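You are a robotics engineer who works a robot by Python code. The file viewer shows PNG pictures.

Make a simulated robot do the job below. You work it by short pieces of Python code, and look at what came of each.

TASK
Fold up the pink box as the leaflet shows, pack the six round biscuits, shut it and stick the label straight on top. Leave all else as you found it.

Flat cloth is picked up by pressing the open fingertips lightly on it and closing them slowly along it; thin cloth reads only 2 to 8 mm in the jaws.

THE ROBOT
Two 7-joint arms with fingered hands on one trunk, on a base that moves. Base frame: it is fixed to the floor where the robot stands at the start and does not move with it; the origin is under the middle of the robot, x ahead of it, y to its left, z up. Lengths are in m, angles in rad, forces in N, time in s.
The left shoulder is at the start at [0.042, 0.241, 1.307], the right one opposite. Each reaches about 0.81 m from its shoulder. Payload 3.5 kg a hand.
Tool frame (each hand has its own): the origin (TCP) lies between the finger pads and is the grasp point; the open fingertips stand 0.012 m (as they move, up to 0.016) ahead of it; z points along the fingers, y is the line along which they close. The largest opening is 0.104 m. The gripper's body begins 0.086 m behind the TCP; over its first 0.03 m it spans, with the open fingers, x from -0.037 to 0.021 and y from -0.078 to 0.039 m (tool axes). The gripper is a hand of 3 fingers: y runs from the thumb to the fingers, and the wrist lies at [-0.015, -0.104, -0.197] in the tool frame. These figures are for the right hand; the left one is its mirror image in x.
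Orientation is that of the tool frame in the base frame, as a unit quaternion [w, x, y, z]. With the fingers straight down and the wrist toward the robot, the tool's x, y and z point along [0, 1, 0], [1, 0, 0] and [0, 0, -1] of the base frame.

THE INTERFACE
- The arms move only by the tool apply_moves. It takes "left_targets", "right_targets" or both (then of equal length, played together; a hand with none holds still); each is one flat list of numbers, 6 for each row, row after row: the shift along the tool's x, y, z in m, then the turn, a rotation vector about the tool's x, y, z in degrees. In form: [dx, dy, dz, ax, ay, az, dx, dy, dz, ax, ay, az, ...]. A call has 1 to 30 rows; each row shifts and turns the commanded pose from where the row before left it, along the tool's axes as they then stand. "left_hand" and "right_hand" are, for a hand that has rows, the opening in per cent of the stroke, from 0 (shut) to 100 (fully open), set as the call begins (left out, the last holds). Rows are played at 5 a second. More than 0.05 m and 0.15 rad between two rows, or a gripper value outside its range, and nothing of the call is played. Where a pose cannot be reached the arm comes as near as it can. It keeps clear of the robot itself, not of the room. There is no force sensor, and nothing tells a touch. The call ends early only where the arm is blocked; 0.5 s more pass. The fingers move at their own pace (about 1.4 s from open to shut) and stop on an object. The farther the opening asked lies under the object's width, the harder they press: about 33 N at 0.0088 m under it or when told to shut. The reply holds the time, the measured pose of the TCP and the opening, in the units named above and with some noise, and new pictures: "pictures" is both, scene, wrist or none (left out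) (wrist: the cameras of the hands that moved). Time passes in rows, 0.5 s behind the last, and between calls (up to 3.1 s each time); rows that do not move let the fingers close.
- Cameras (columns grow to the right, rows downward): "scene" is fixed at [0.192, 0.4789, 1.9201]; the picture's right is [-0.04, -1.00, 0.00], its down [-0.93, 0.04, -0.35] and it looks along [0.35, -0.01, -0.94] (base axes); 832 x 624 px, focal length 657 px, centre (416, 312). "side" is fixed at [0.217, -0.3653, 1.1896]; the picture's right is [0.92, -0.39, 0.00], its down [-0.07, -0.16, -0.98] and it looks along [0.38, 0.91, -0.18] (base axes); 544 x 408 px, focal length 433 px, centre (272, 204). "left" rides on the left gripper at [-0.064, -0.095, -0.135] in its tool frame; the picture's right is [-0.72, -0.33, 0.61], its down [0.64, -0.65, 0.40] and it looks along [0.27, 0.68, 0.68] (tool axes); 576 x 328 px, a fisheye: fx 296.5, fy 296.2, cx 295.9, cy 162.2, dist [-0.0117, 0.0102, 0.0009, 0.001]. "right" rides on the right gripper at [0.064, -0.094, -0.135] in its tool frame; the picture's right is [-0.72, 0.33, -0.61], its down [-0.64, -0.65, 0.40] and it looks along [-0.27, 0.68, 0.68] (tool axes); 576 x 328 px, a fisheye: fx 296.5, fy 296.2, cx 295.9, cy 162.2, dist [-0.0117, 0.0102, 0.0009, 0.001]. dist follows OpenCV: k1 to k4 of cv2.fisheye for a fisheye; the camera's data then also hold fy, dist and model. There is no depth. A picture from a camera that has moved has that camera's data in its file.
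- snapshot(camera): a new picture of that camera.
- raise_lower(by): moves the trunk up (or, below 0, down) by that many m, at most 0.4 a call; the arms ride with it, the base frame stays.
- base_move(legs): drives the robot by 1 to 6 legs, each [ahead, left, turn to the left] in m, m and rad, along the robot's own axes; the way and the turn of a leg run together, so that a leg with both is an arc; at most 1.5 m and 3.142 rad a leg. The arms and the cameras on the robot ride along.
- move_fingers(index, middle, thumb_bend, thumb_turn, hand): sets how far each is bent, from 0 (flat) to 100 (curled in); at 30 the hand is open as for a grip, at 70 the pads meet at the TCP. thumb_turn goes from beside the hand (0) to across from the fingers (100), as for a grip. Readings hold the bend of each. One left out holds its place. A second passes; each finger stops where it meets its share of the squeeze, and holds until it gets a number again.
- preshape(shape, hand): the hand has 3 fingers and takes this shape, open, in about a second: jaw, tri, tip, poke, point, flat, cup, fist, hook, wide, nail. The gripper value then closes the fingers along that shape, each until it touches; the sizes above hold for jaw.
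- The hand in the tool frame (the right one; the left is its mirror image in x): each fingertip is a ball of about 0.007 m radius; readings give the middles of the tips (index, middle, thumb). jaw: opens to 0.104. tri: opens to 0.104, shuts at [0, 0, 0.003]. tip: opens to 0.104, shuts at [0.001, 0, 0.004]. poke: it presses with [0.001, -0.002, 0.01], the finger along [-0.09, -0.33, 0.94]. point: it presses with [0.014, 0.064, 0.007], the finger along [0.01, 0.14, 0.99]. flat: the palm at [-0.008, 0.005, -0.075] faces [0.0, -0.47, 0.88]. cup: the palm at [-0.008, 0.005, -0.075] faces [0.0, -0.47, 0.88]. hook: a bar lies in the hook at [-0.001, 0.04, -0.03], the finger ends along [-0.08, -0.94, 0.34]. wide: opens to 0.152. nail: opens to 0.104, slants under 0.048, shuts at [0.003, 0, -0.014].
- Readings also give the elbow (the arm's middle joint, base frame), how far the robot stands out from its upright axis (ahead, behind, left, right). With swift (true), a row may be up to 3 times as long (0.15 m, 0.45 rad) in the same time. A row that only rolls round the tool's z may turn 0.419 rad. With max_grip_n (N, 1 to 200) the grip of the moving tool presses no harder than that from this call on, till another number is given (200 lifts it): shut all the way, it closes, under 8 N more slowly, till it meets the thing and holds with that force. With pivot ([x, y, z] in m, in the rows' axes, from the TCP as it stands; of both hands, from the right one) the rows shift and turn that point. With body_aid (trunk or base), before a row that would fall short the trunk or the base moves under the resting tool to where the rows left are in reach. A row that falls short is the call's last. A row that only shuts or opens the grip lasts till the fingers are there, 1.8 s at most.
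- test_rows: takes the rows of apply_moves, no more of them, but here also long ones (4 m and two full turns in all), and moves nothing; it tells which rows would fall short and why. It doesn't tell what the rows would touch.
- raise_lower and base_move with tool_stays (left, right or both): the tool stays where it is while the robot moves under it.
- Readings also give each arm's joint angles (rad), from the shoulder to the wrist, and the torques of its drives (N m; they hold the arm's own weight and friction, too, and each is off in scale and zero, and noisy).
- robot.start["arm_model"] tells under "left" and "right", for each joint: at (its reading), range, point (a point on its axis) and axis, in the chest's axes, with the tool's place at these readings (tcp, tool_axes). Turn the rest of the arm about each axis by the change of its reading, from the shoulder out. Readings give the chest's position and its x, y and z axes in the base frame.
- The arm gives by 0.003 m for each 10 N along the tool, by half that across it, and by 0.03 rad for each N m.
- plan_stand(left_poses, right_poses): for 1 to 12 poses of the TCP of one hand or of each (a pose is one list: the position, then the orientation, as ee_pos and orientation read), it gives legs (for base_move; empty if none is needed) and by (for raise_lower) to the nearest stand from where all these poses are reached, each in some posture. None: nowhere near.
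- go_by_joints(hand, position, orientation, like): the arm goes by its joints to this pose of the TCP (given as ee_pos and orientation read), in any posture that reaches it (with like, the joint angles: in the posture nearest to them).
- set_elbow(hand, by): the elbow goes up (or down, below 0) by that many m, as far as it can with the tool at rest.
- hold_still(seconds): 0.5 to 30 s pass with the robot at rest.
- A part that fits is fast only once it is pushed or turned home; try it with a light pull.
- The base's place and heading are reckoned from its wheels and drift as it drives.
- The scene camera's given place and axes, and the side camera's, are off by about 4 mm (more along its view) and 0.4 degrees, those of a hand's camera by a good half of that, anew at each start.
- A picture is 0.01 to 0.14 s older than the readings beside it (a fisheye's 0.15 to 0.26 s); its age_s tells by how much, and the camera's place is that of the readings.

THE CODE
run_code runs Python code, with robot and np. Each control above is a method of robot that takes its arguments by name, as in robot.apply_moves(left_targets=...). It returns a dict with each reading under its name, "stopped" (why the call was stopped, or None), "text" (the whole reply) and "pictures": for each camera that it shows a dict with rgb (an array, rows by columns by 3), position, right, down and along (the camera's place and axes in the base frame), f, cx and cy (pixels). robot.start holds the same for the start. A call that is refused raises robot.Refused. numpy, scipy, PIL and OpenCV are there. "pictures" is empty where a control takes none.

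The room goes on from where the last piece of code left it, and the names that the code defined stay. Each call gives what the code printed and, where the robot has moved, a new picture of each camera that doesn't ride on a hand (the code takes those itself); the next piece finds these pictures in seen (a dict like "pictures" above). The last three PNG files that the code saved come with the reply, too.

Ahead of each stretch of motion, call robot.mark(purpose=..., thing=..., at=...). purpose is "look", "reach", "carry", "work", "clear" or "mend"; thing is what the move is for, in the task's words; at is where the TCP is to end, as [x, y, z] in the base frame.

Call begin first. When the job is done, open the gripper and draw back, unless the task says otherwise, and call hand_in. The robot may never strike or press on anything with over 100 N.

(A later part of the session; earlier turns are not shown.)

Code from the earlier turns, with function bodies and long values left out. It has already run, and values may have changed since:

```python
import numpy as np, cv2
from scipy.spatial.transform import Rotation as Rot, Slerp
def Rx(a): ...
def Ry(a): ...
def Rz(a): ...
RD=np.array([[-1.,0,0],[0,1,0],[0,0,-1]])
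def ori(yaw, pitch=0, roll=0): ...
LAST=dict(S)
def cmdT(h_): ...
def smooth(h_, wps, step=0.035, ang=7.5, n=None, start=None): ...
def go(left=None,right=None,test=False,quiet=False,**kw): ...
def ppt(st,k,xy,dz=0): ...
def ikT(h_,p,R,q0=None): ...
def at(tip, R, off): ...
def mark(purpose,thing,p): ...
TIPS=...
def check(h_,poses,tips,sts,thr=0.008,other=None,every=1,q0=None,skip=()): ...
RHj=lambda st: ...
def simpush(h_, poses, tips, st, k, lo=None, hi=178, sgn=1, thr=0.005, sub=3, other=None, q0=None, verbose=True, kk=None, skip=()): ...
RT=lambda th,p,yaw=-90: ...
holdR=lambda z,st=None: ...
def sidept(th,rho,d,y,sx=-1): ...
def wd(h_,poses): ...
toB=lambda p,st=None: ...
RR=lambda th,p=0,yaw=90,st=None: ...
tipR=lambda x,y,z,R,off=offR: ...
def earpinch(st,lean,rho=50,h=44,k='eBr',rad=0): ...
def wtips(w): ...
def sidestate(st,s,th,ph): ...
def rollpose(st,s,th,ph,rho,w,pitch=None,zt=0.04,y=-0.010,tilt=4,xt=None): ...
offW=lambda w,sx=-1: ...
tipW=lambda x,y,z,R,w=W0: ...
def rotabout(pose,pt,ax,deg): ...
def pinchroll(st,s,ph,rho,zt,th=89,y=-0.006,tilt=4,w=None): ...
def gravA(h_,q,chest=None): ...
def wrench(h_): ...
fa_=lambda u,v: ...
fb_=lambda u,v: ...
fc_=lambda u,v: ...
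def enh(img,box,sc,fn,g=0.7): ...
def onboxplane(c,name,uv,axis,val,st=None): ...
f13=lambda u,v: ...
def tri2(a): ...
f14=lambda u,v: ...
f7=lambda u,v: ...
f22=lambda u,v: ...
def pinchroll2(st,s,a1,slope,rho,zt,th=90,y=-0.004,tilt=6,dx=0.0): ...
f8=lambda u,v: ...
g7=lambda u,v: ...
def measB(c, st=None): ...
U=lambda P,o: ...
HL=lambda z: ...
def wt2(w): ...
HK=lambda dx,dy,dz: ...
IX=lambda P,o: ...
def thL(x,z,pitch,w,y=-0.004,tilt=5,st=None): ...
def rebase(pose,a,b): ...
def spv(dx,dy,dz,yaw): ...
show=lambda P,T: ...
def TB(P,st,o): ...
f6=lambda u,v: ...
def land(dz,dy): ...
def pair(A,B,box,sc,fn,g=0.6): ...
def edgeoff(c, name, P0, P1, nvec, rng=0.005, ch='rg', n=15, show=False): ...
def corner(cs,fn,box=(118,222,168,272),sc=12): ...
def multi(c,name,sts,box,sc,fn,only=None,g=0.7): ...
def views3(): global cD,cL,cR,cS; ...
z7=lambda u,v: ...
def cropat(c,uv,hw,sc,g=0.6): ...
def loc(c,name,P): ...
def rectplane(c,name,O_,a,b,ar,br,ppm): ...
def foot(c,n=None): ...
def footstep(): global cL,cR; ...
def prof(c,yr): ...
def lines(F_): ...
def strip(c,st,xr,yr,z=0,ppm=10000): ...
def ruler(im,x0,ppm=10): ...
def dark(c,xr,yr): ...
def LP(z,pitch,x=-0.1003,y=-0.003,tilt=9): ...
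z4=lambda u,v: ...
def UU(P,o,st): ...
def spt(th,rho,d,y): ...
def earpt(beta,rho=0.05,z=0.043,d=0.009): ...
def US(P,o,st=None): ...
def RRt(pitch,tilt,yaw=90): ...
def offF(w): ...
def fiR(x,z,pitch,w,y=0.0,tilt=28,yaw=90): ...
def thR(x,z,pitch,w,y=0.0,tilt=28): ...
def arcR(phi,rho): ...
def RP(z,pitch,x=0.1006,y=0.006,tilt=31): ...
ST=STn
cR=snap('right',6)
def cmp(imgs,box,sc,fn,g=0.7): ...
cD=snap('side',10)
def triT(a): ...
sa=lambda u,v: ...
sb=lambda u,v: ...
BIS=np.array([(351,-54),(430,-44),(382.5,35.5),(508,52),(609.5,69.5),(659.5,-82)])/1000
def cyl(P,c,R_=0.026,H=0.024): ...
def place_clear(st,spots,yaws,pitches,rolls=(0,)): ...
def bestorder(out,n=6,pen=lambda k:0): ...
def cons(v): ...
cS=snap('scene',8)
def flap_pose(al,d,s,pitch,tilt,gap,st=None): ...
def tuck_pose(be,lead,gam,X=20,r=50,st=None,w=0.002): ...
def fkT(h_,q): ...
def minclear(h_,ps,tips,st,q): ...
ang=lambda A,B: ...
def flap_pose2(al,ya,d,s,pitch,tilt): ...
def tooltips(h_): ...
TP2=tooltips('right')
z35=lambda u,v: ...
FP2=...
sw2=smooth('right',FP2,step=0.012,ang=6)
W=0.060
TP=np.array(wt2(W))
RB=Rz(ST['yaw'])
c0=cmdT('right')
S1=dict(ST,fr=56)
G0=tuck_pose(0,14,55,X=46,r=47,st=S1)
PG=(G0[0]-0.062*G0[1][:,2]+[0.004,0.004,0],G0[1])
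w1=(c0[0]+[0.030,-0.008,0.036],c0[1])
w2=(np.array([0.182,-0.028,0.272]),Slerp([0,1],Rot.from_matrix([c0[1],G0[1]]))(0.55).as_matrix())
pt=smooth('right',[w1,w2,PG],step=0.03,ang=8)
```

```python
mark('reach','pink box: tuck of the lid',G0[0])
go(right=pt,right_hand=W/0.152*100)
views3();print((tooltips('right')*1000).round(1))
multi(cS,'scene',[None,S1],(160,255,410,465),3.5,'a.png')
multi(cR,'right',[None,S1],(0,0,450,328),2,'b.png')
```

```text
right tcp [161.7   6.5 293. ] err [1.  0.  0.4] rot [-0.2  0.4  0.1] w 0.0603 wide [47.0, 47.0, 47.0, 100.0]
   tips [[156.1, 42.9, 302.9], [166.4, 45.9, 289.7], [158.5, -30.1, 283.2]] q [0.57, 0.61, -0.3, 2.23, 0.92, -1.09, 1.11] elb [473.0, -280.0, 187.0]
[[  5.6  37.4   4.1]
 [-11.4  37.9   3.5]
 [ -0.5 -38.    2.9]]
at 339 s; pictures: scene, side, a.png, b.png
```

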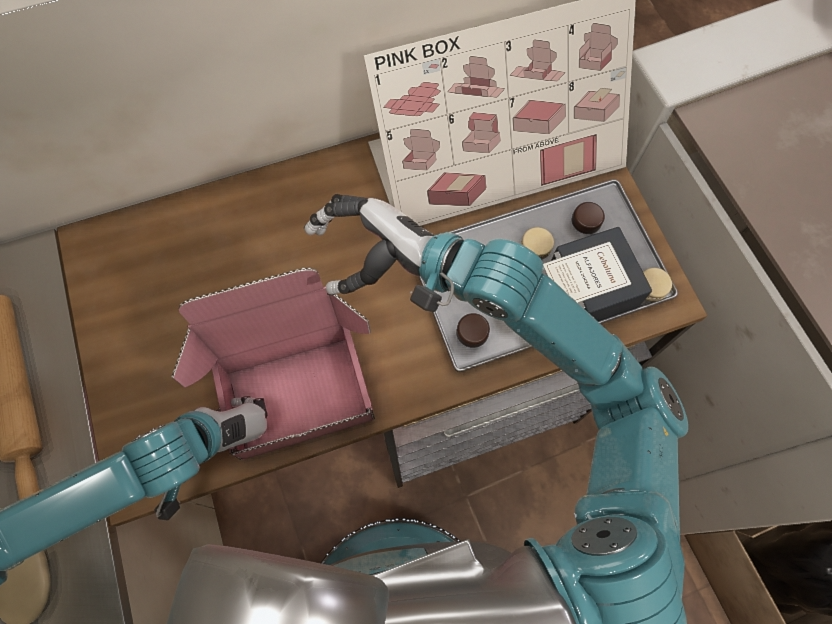

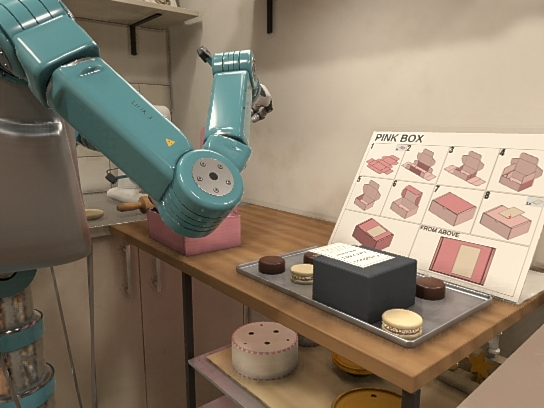

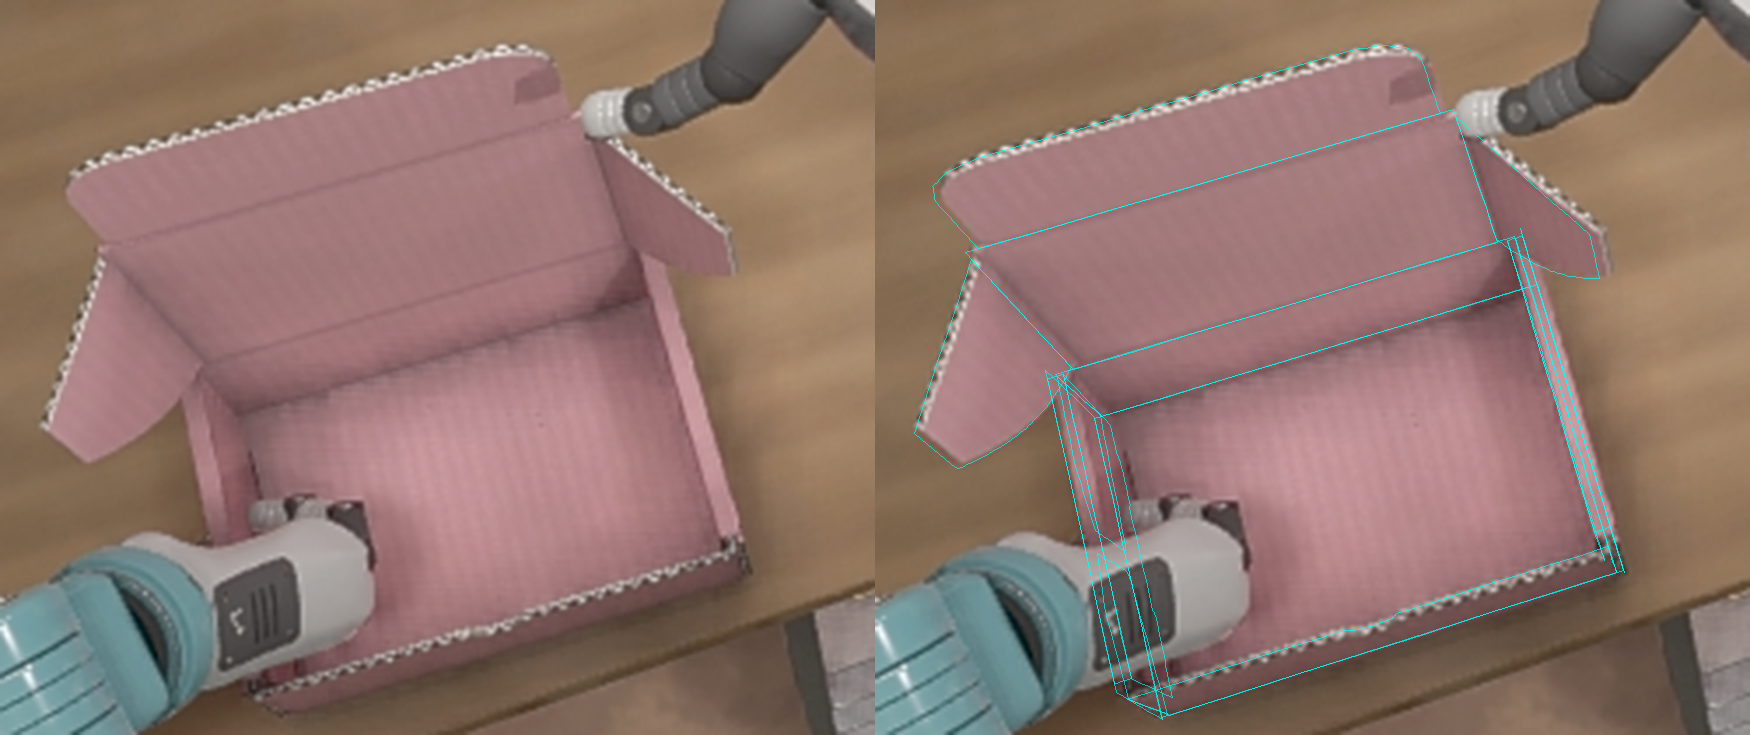

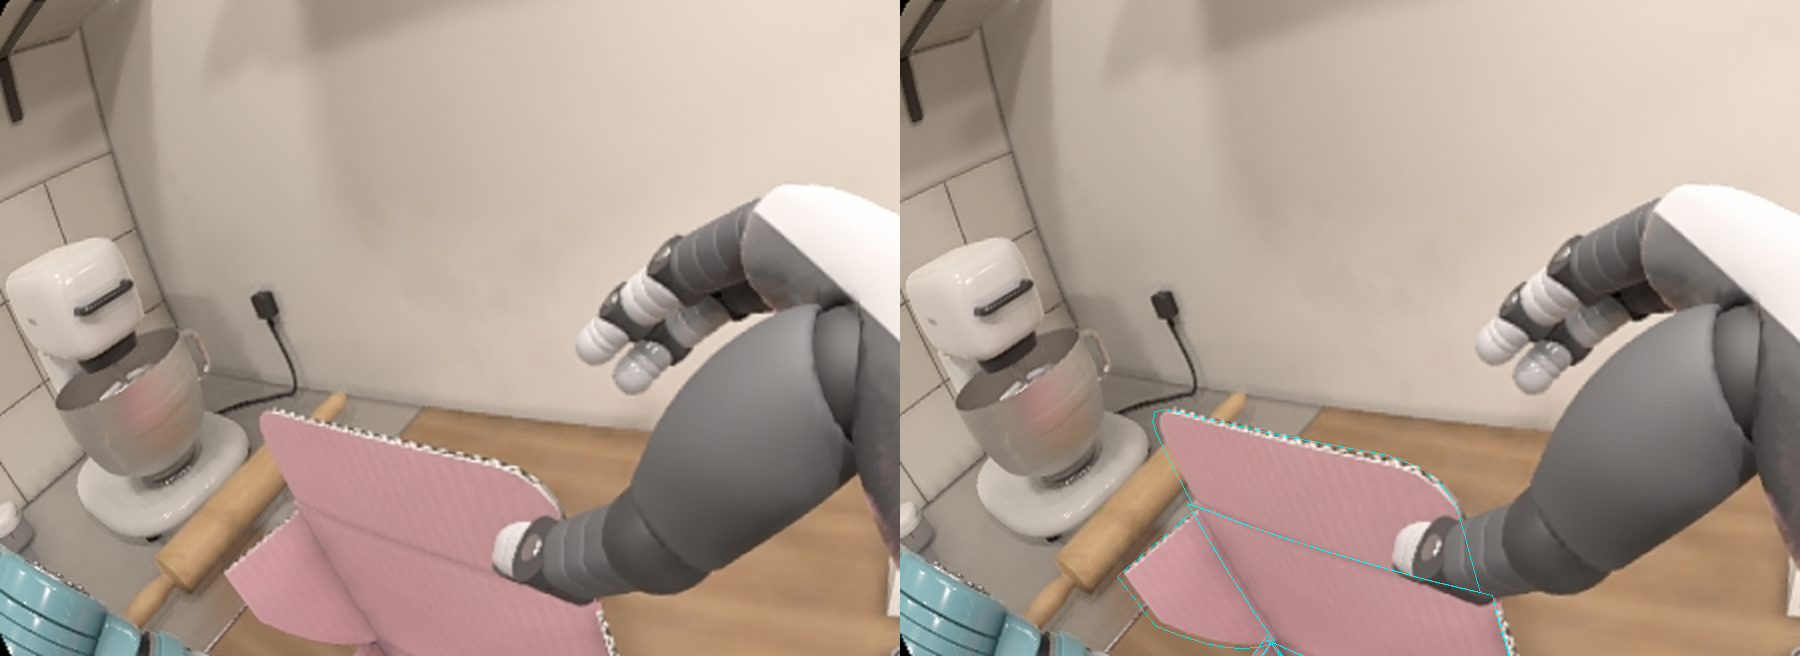

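```python
ST.update(x=56.2,fr=53);S1=dict(ST)
G0=tuck_pose(0,10,55,X=46,r=47,st=S1)
app=smooth('right',[G0],step=0.02);check('right',app,TP,S1,thr=0.012)
TK=[(14,4,0),(35,1,0),(55,-2,-1),(75,-6,-2),(92,-9,-3),(108,-13,-3)]
arc=[tuck_pose(be,le,55,X=46,r=47,st=dict(S1,L=S1['L']+dl)) for be,le,dl in TK]
ar=smooth('right',arc,step=0.012,ang=6,start=G0);print(len(ar))
check('right',arc,TIPS['shut'],[dict(S1,T=be,L=S1['L']+dl) for be,le,dl in TK],thr=0.02,other=('left',cmdT('left'),TIPS['shut']))
go(right=app+ar,test=True)
```

```text
0   
1   
2   
3  [0.7, 0.6, -0.6, 2.2, 0.7, -1.0, 1.3] 
14
0   T/index3 -1
1   T/index3 -1
2   T/middle3 -1
3   T/middle3 -2
4   T/middle3 -3
5  [0.2, 0.4, -0.6, 1.7, 0.0, 0.7, 0.5] T/middle3 -3, fr/palm 19
every row is in reach
right fingertips at the last pose, as now bent (base frame): [[0.48, 0.625, 1.147], [0.496, 0.618, 1.148], [0.486, 0.622, 1.072]]
at 339 s; pictures: scene, side
```

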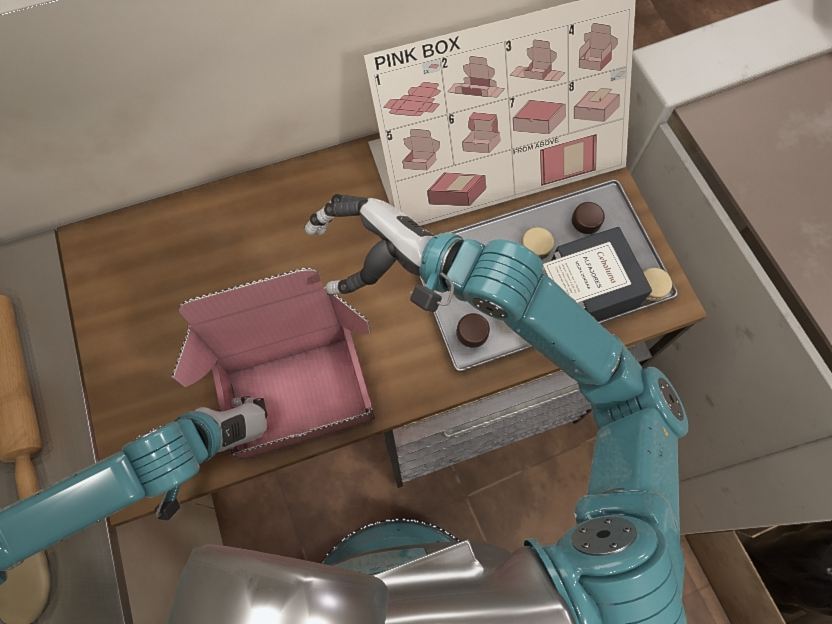

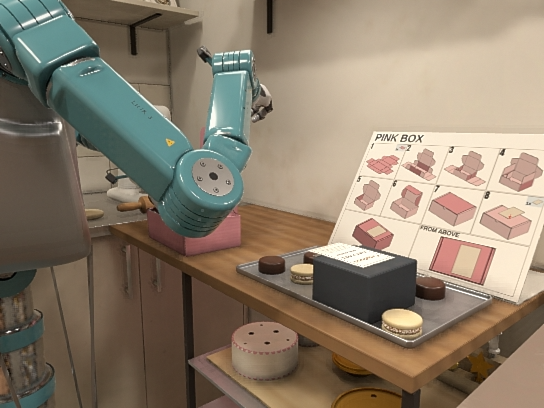

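```python
go(right=app,quiet=True)
go(right=[G0],right_hand=0,max_grip_n=22)
print(wrench('left')[0],wrench('right')[0])
views3();print((tooltips('right')*1000).round(1))
multi(cS,'scene',[None,dict(S1,T=5)],(160,225,410,465),3.5,'a.png')
multi(cR,'right',[None,dict(S1,T=5)],(0,100,450,328),2,'b.png')
```

```text
right tcp [105.9  12.5 259.2] err [-1.2  1.   1.3] rot [ 0.2 -0.2  0.2] w 0.0 wide [70.0, 71.0, 68.0, 100.0]
   tips [[99.4, 15.5, 261.1], [109.4, 16.3, 248.7], [103.2, 2.4, 256.2]] q [0.59, 0.46, -0.45, 2.17, 0.74, -1.12, 1.16] elb [428.0, -267.0, 172.0]
[-1.9 -0.7 -1.3] [-0.3  0.4 -0. ]
[[  5.    3.    4.6]
 [-10.9   2.3   3.5]
 [  0.2 -10.5   2.9]]
at 343 s; pictures: scene, side, a.png, b.png
```

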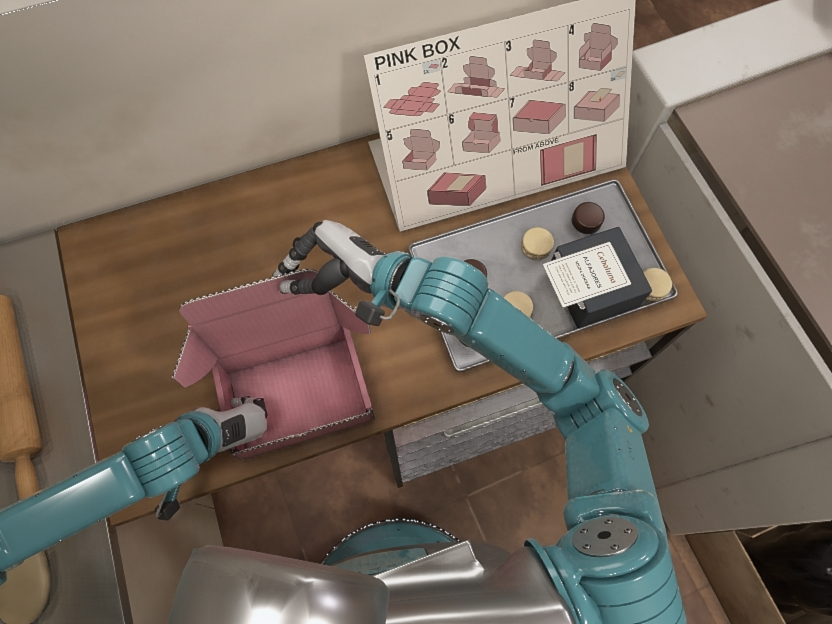

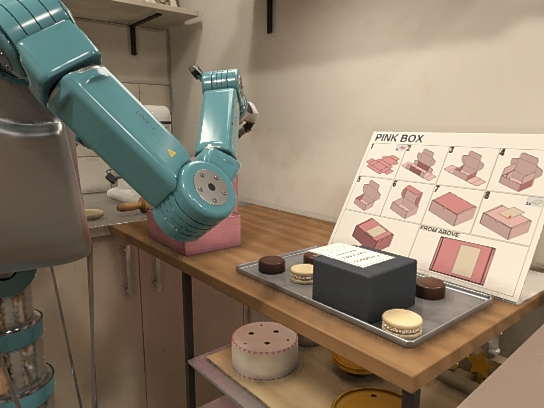

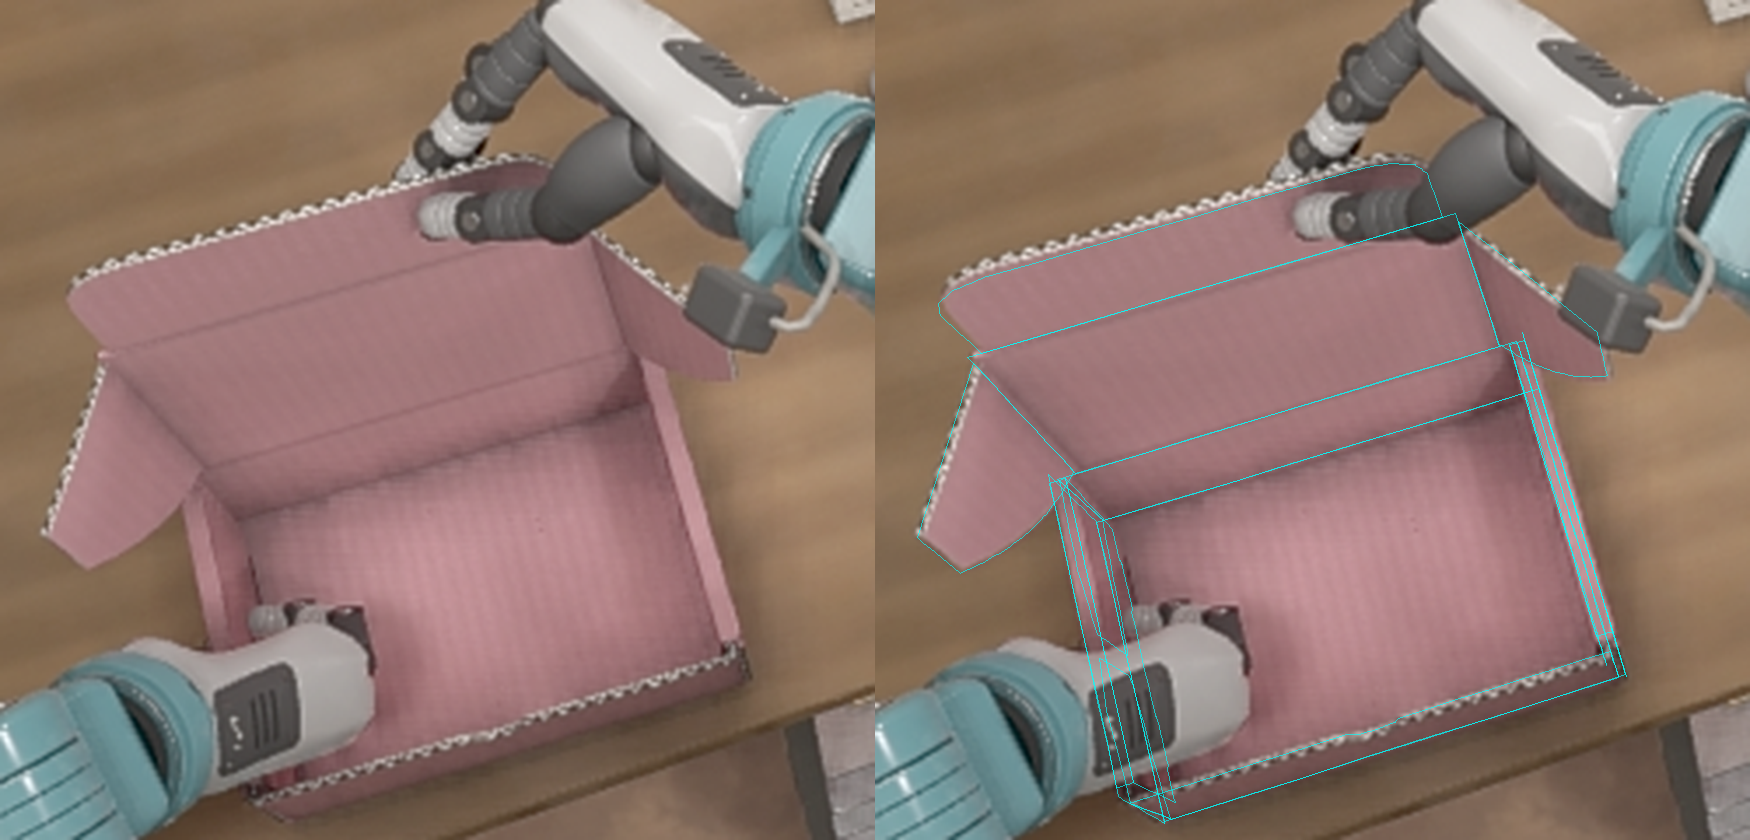

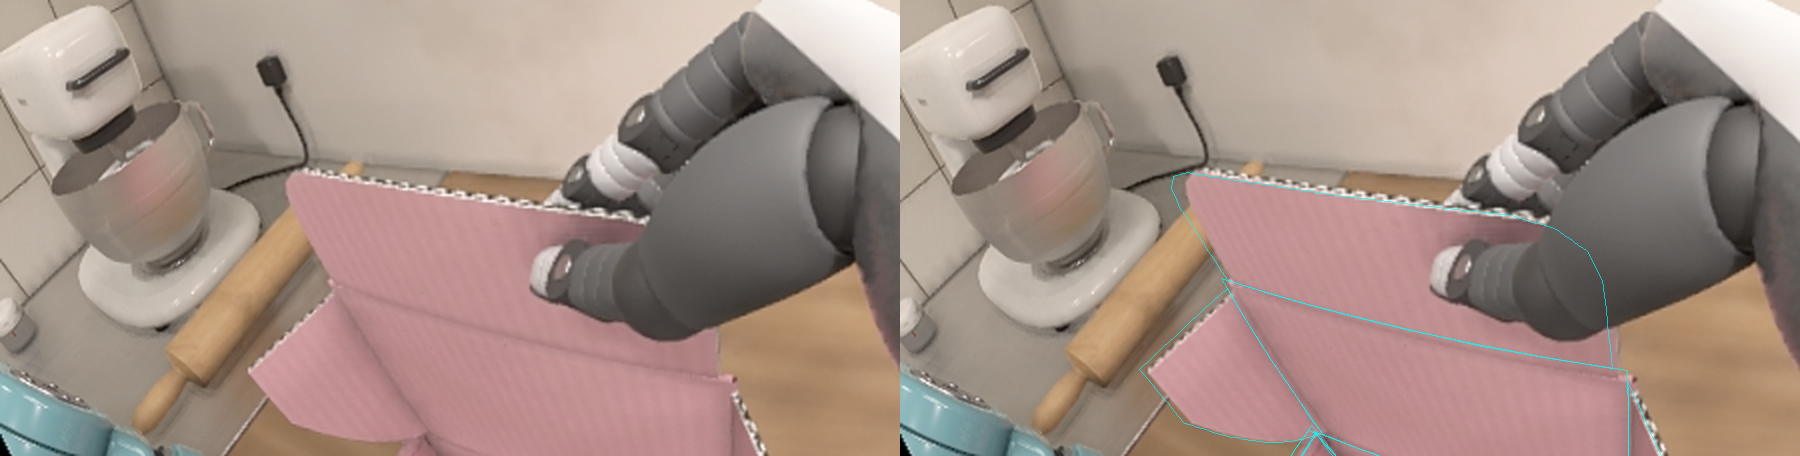

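```python
def tuck_pose(be,lead,gam,X=20,r=50,st=None,off=(0,-0.0038,0.0035)):
    st=dict(st or ST,T=be);ab=st['B']+st['L']+be-90
    R=RB@Rx(ab+lead)@Ry(gam)@RD
    return at(ppt(st,'T',(X,279+r)),R,off)
TK=[(10,11,3),(22,8,4),(36,4,3),(55,-1,1),(75,-6,-1),(92,-9,-2),(108,-13,-3)]
arc=[tuck_pose(be,le,55,X=44,r=47,st=dict(S1,L=S1['L']+dl)) for be,le,dl in TK]
ar1=smooth('right',arc[:4],step=0.010,ang=6);print(len(ar1))
mark('work','pink box: fold the tuck of the lid',arc[-1][0])
go(right=ar1)
print(wrench('left')[0],wrench('right')[0])
views3();print((tooltips('right')*1000).round(1))
multi(cS,'scene',[None,dict(S1,T=55,L=-2.5)],(160,225,410,465),3.5,'a.png')
multi(cR,'right',[None,dict(S1,T=55,L=-2.5)],(0,0,450,328),2,'b.png')
```

```text
8
right tcp [102.9 -32.7 245.3] err [-1.1 -3.2  4.5] rot [0.6 0.1 0.3] w 0.0 wide [69.0, 71.0, 68.0, 100.0]
   tips [[95.4, -31.7, 249.4], [106.5, -22.6, 240.7], [100.6, -37.3, 238.5]] q [0.14, 0.52, -0.5, 2.24, 0.27, -0.21, 0.78] elb [444.0, -380.0, 127.0]
[-2.1 -1.1 -0.2] [ -0.3   0.9 -10. ]
[[  5.7   3.8   5.1]
 [-10.9   2.3   3.5]
 [  1.   -8.3   1.9]]
at 345 s; pictures: scene, side, a.png, b.png
```

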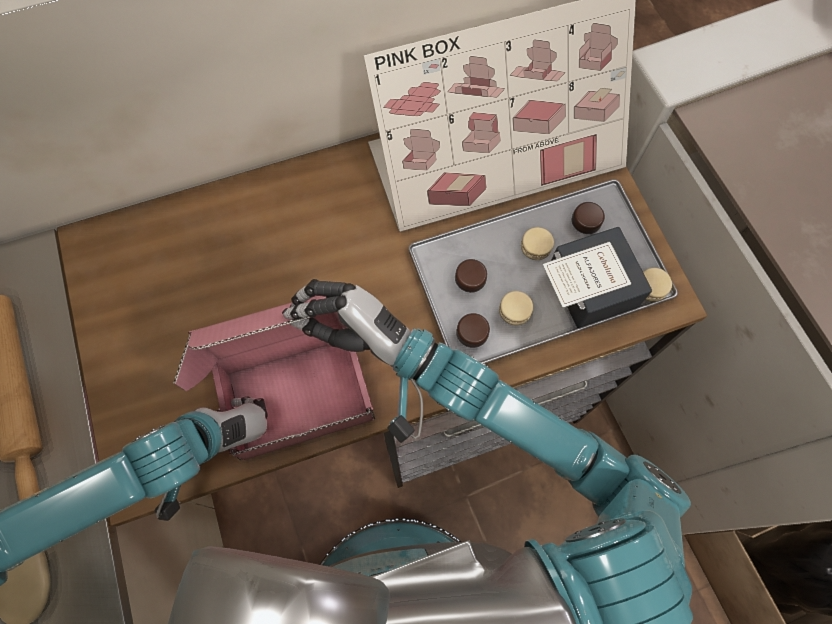

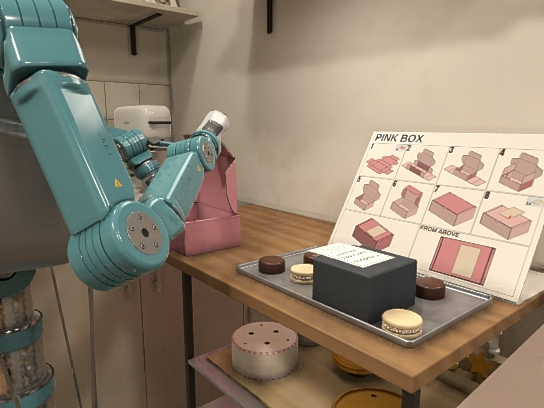

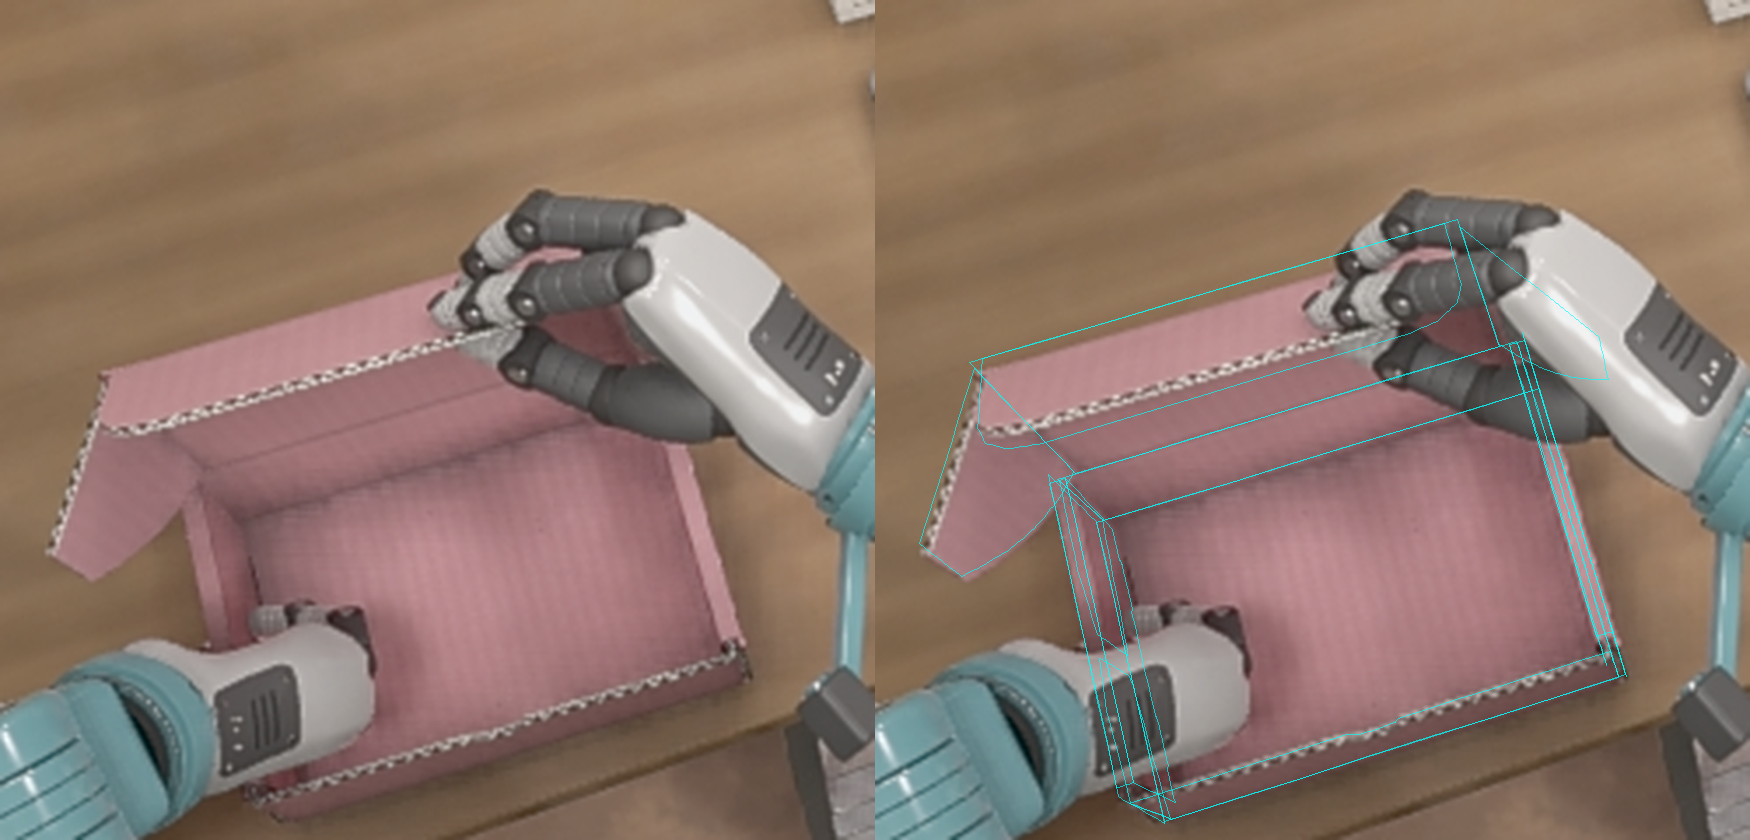

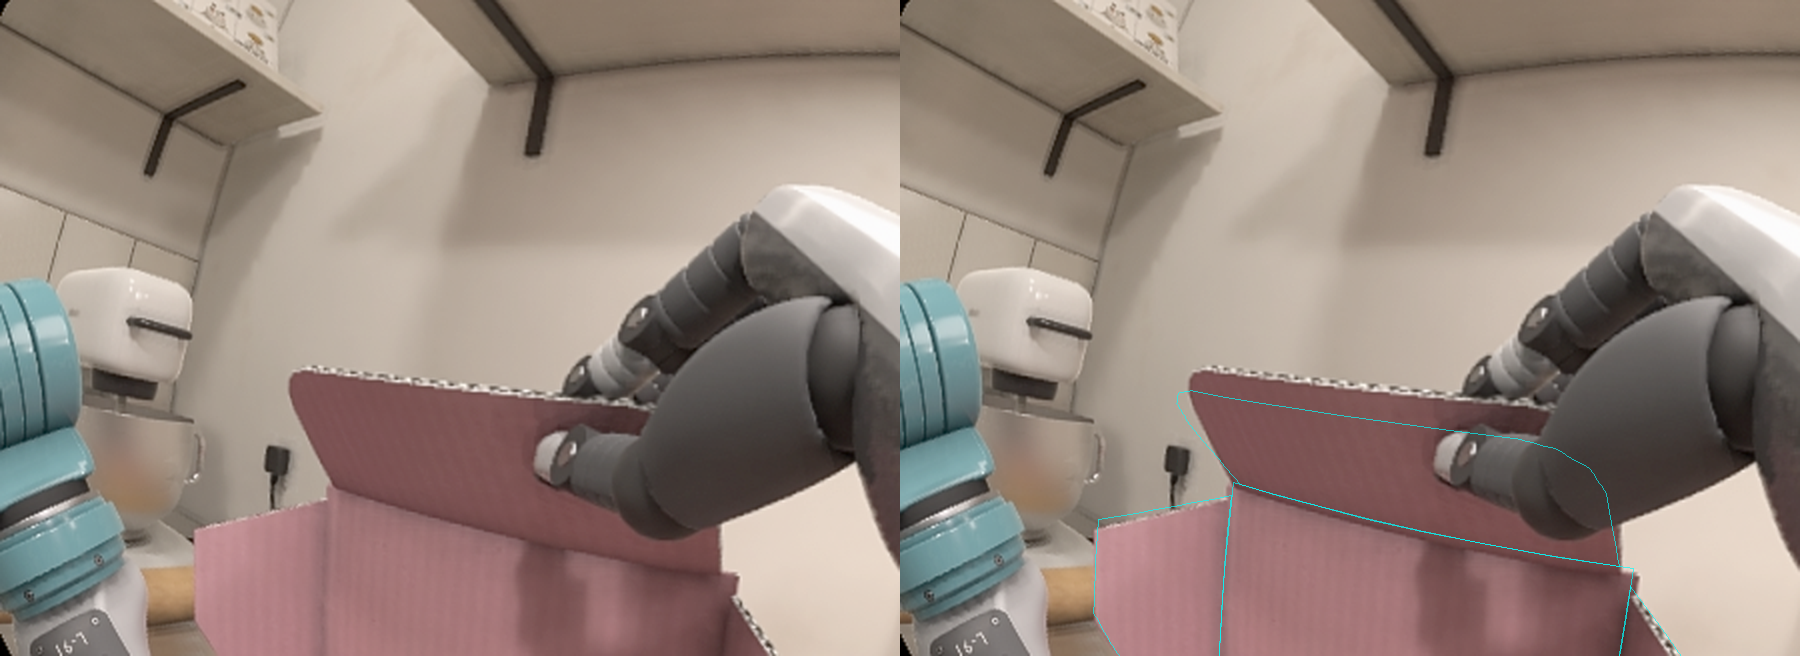

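```python
TK2=[(75,-6,-1),(93,-10,-2),(111,-16,-3)]
arc2=[tuck_pose(be,le,55,X=44,r=47.5,st=dict(S1,L=S1['L']+dl),off=(0,-0.003,0.0035)) for be,le,dl in TK2]
ar2=smooth('right',arc2,step=0.010,ang=6);print(len(ar2))
go(right=ar2)
print(wrench('left')[0],wrench('right')[0])
views3();print((tooltips('right')*1000).round(1))
multi(cS,'scene',[None,dict(S1,T=108,L=-6.5)],(160,225,410,465),3.5,'a.png')
multi(cR,'right',[None,dict(S1,T=108,L=-6.5)],(0,0,450,328),2,'b.png')
multi(cD,'side',[None,dict(S1,T=108,L=-6.5)],(130,120,290,280),5,'c.png')
```

```text
7
right tcp [103.8 -32.1 201.4] err [-0.2 -1.9  3.1] rot [0.6 0.3 0.1] w 0.0 wide [71.0, 71.0, 68.0, 100.0]
   tips [[97.6, -33.5, 202.7], [105.8, -22.5, 205.3], [103.1, -29.6, 192.0]] q [0.17, 0.44, -0.59, 1.73, 0.02, 0.72, 0.51] elb [418.0, -371.0, 119.0]
[-1.5  0.9 -2.9] [ 1.4  1.  -4.4]
[[ 4.8  1.3  4.1]
 [-9.   3.8  4.1]
 [-1.5 -9.4  1.9]]
at 347 s; pictures: scene, side, a.png, b.png, c.png
```

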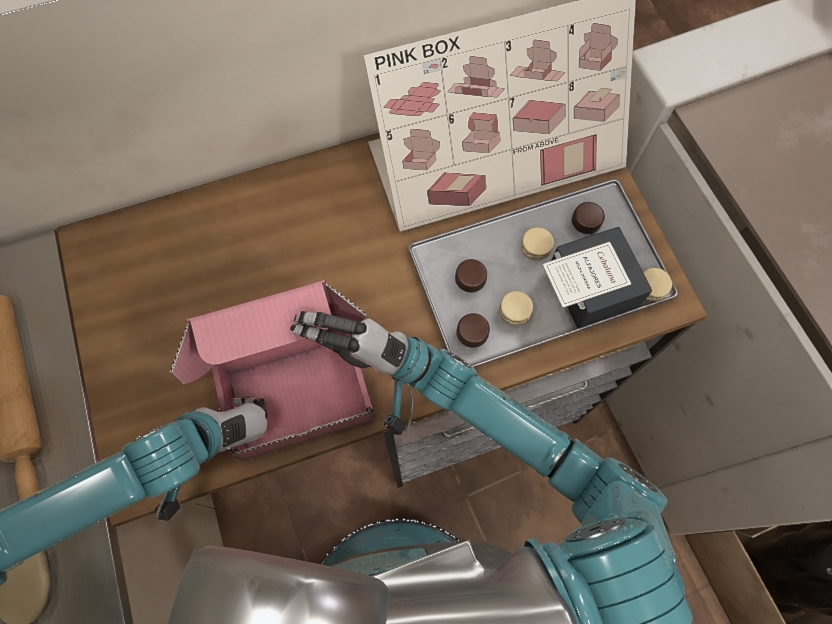

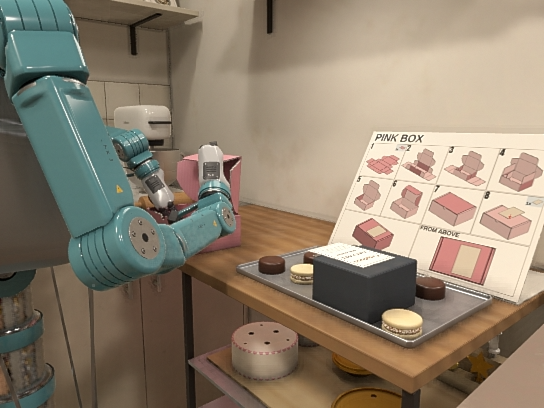

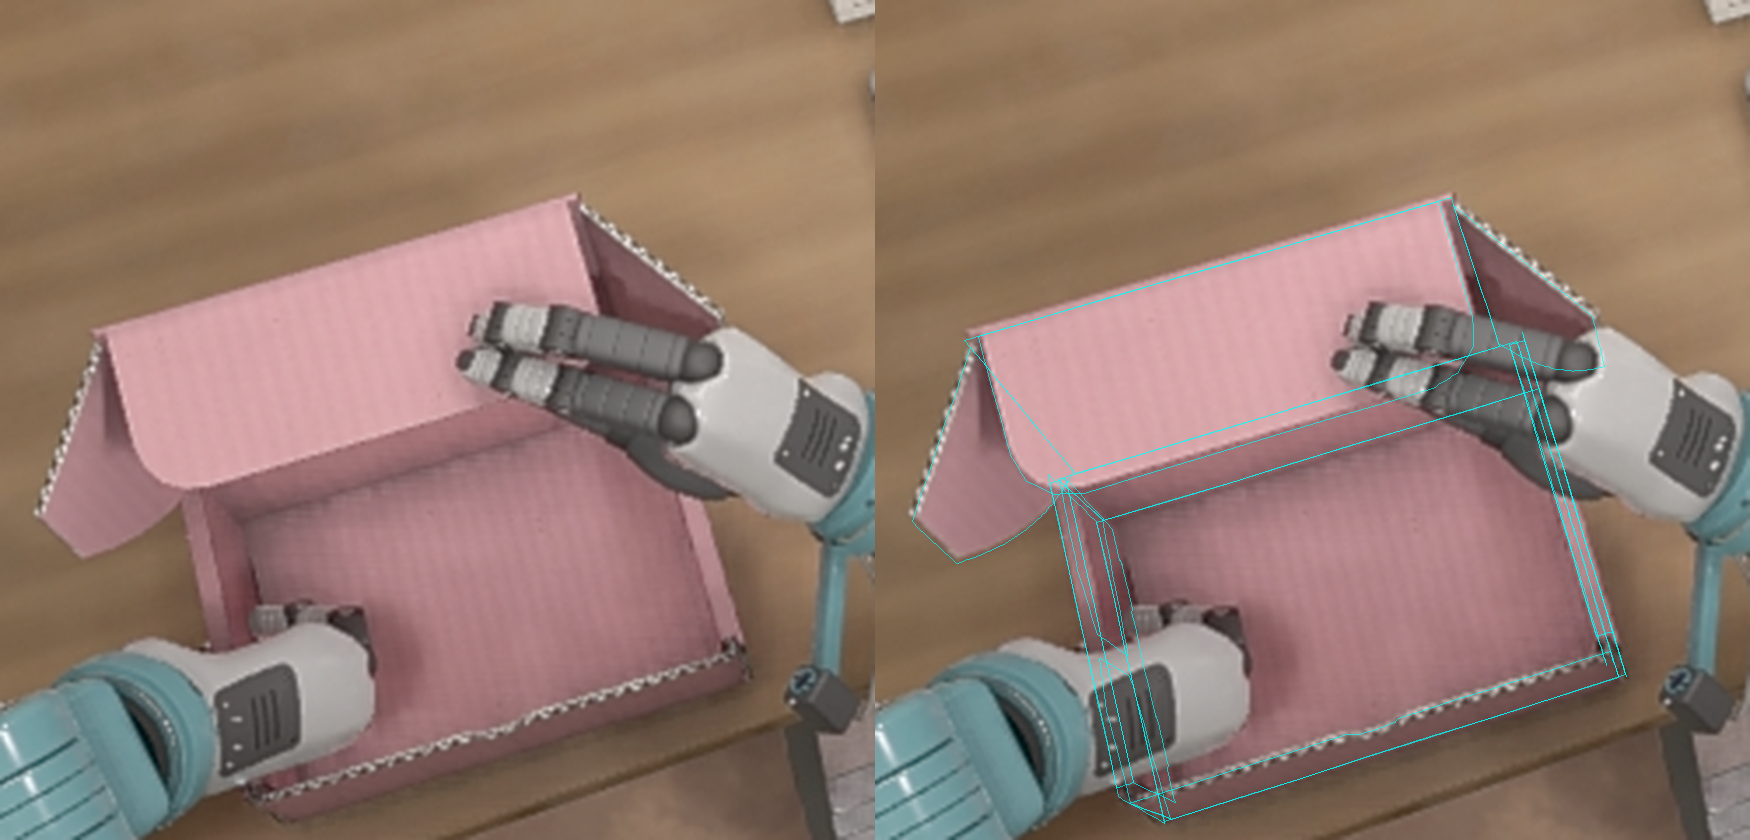

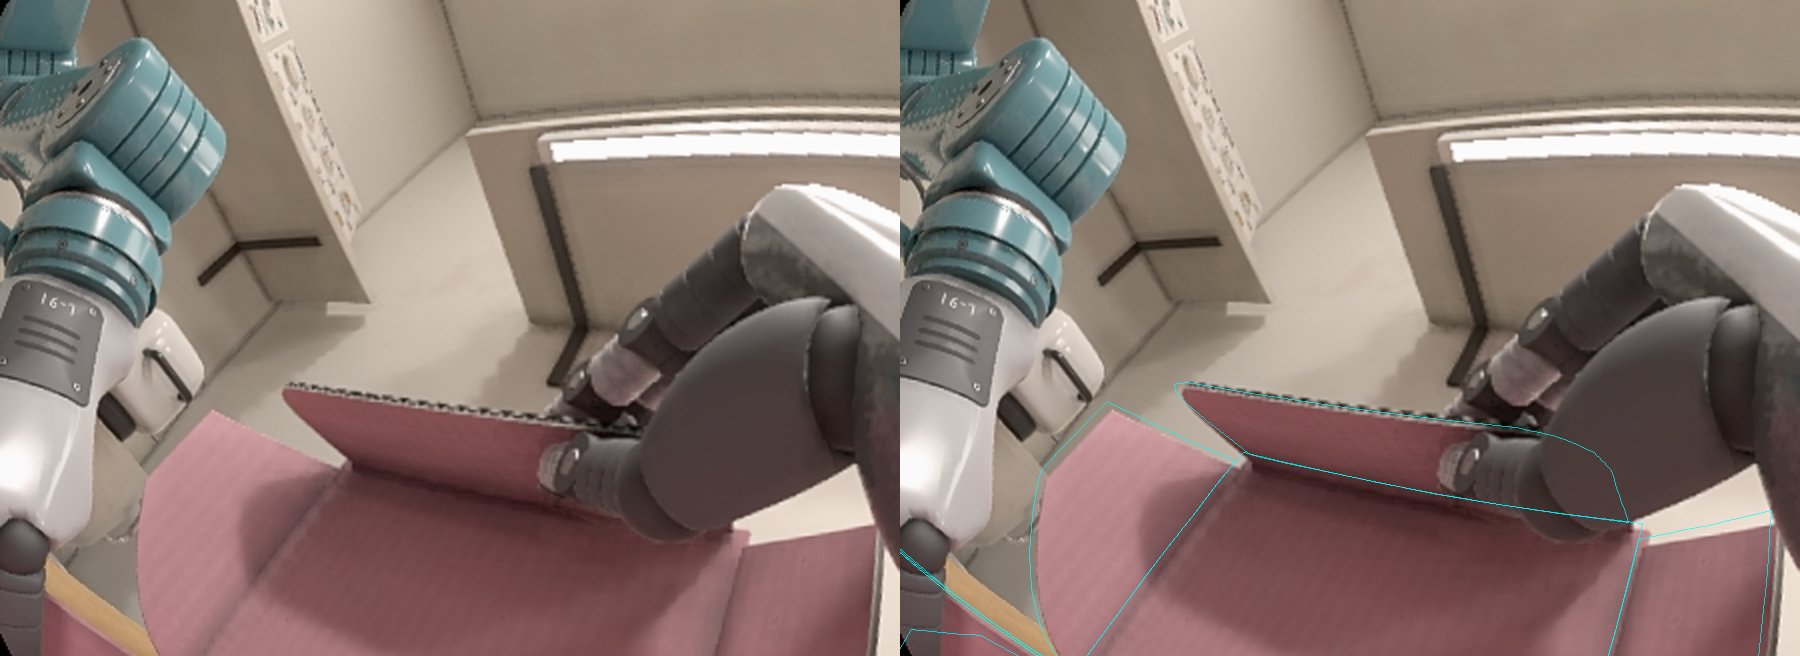

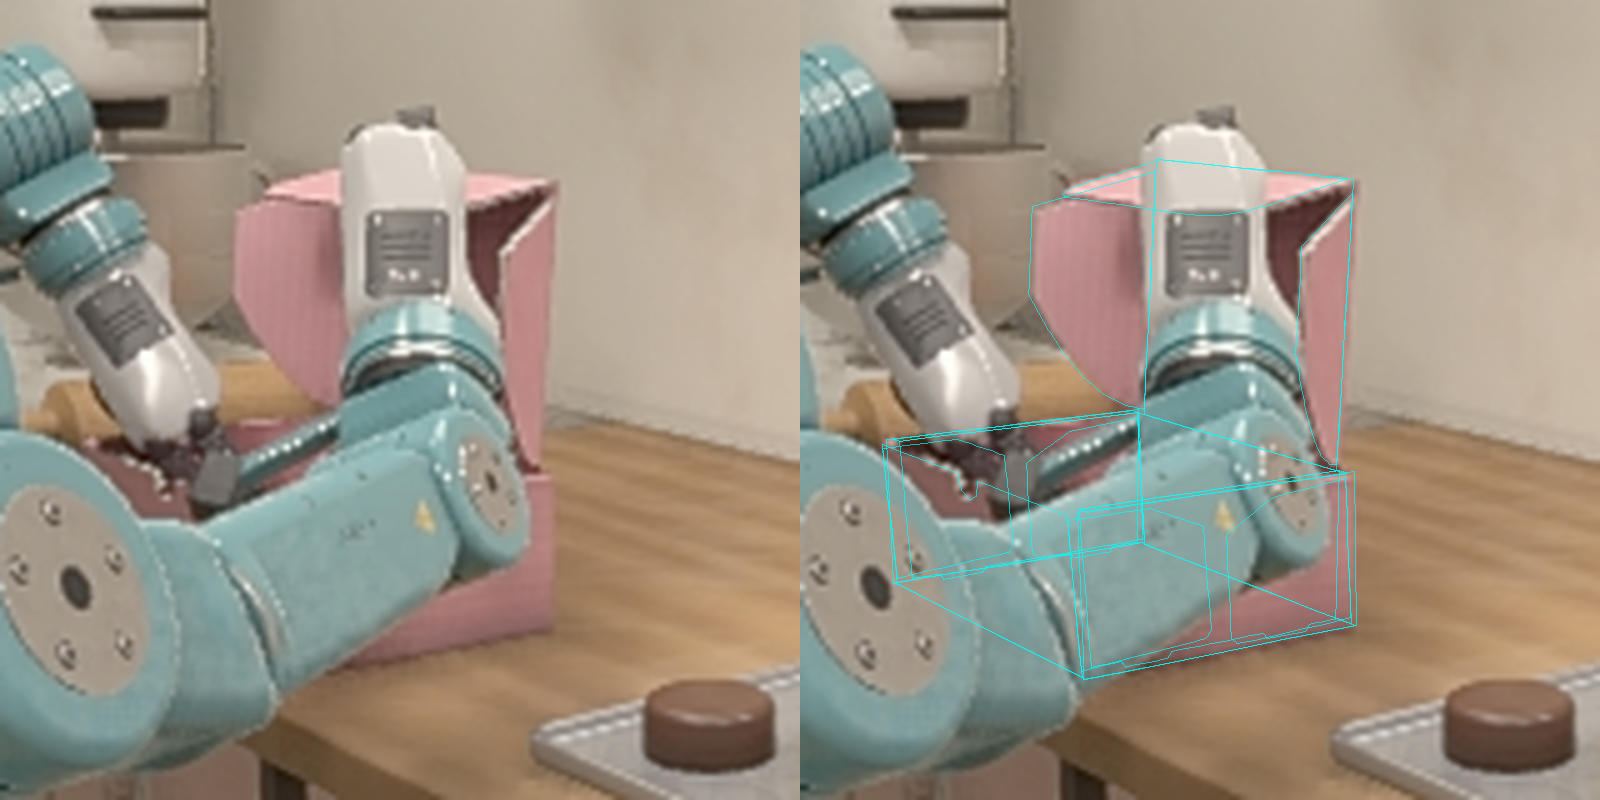

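```python
TKb=[(92,-10,-4),(76,-6,-6),(62,-3,-7.5)]
arcb=[tuck_pose(be,le,55,X=44,r=47.5,st=dict(S1,L=S1['L']+dl),off=(0,-0.003,0.0035)) for be,le,dl in TKb]
arb=smooth('right',arcb,step=0.014,ang=7.5);print(len(arb))
S4=dict(S1,T=56,L=-8)
WB=0.076;TB=np.array(wt2(WB));TB[:,2]-=0.0012
BOFF=np.array([-0.002,0.0,0.0045])
def bpose(c,ya,z=0.0135,pitch=0,roll=0): return at((c[0],c[1],z),ori(ya,pitch,roll),BOFF)
for ya in (-20,0,15,30): 
    print(ya,end=' ');check('right',[bpose(BIS[0],ya)],TB,S4,thr=0.02,q0=[0.6,0.5,-0.5,2,0,-1.2,0.3])
e=arcb[-1]
r1=(e[0]-0.055*e[1][:,2],e[1])
H0=bpose(BIS[0],12,0.085)
r2=(np.array([0.265,-0.075,0.205]),Slerp([0,1],Rot.from_matrix([e[1],H0[1]]))(0.55).as_matrix())
pr=smooth('right',[r1,r2,H0],step=0.04,ang=8,start=e);print(len(pr))
check('right',pr,TB,S4,thr=0.02,q0=ikT('right',*e,LAST['right_joint angles'])[0])
l0=cmdT('left');TL=np.array(wt2(0.04))
l1=(l0[0]+[-0.002,-0.014,0.065],l0[1]@Rx(-8))
LW=(np.array([-0.165,-0.085,0.155]),Rx(18)@ori(-90,25))
l2=(np.array([-0.085,-0.085,0.135]),Slerp([0,1],Rot.from_matrix([l0[1],LW[1]]))(0.5).as_matrix())
pl=smooth('left',[l1,l2,LW],n=len(pr))
check('left',pl,TL,S4,thr=0.02,other=('right',pr,TB))
go(right=arb+pr,left=[l0]*len(arb)+pl,test=True)
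```

```text
6
-20 0  [0.1, 0.6, -0.3, 2.2, 0.1, -1.5, 0.8] table/middle3 8, tray/middle3 -5, bisc/index2 9
0 0  [0.1, 0.8, -0.4, 2.1, 0.4, -1.3, 0.7] table/middle3 8, tray/middle3 -5, bisc/thumb3 12
15 0  [0.1, 0.9, -0.4, 2.1, 0.6, -1.1, 0.4] table/middle3 8, tray/middle3 -5, bisc/thumb3 12
30 0  [0.2, 1.0, -0.4, 2.0, 0.9, -0.9, 0.1] table/middle3 8, tray/middle3 -5, bisc/thumb3 12
11
0   
1   
2   
3 IKERR 0.004 [0.0, 1.0, -0.2, 2.5, 0.5, -0.5, 1.0] 
4 IKERR 0.020 [-0.0, 1.1, -0.2, 2.5, 0.6, -0.6, 1.0] 
5 IKERR 0.023 [-0.0, 1.2, -0.1, 2.5, 0.6, -0.6, 1.0] 
6 IKERR 0.014 [0.0, 1.3, -0.2, 2.5, 0.7, -0.7, 1.0] 
7   
8   
9   
10  [0.5, 1.2, -0.7, 2.2, 0.7, -1.1, 0.8] 
0   F/index1 20, eFl/thumb3 16, eBl/thumb3 16, Ol/thumb3 14, Rl/thumb3 17, Il/index3 13
1   eFl/index3 18, Ol/thumb3 15, Rl/thumb3 15, Il/index3 13
2   Ol/index3 20, Rl/index3 13, Il/index3 13
3   
4   
5   
6   
7   
8   
9   
10  [0.2, 0.9, -0.1, 2.0, 1.9, -1.3, -1.4] 
right hand would fall short: row 11 (row 11: joint 4 at its end (1 is at the shoulder); short by 0.009 m and 0.052 rad; another posture of the arm reaches the last pose; with body_aid the robot looks for a place from which the rows are in reach)
left fingertips at the last pose, as now bent (base frame): [[0.353, 0.852, 1.067], [0.367, 0.858, 1.071], [0.355, 0.872, 1.061]]
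right fingertips at the last pose, as now bent (base frame): [[0.53, 0.384, 0.998], [0.54, 0.373, 0.998], [0.524, 0.373, 1.0]]
at 347 s; pictures: scene, side
```

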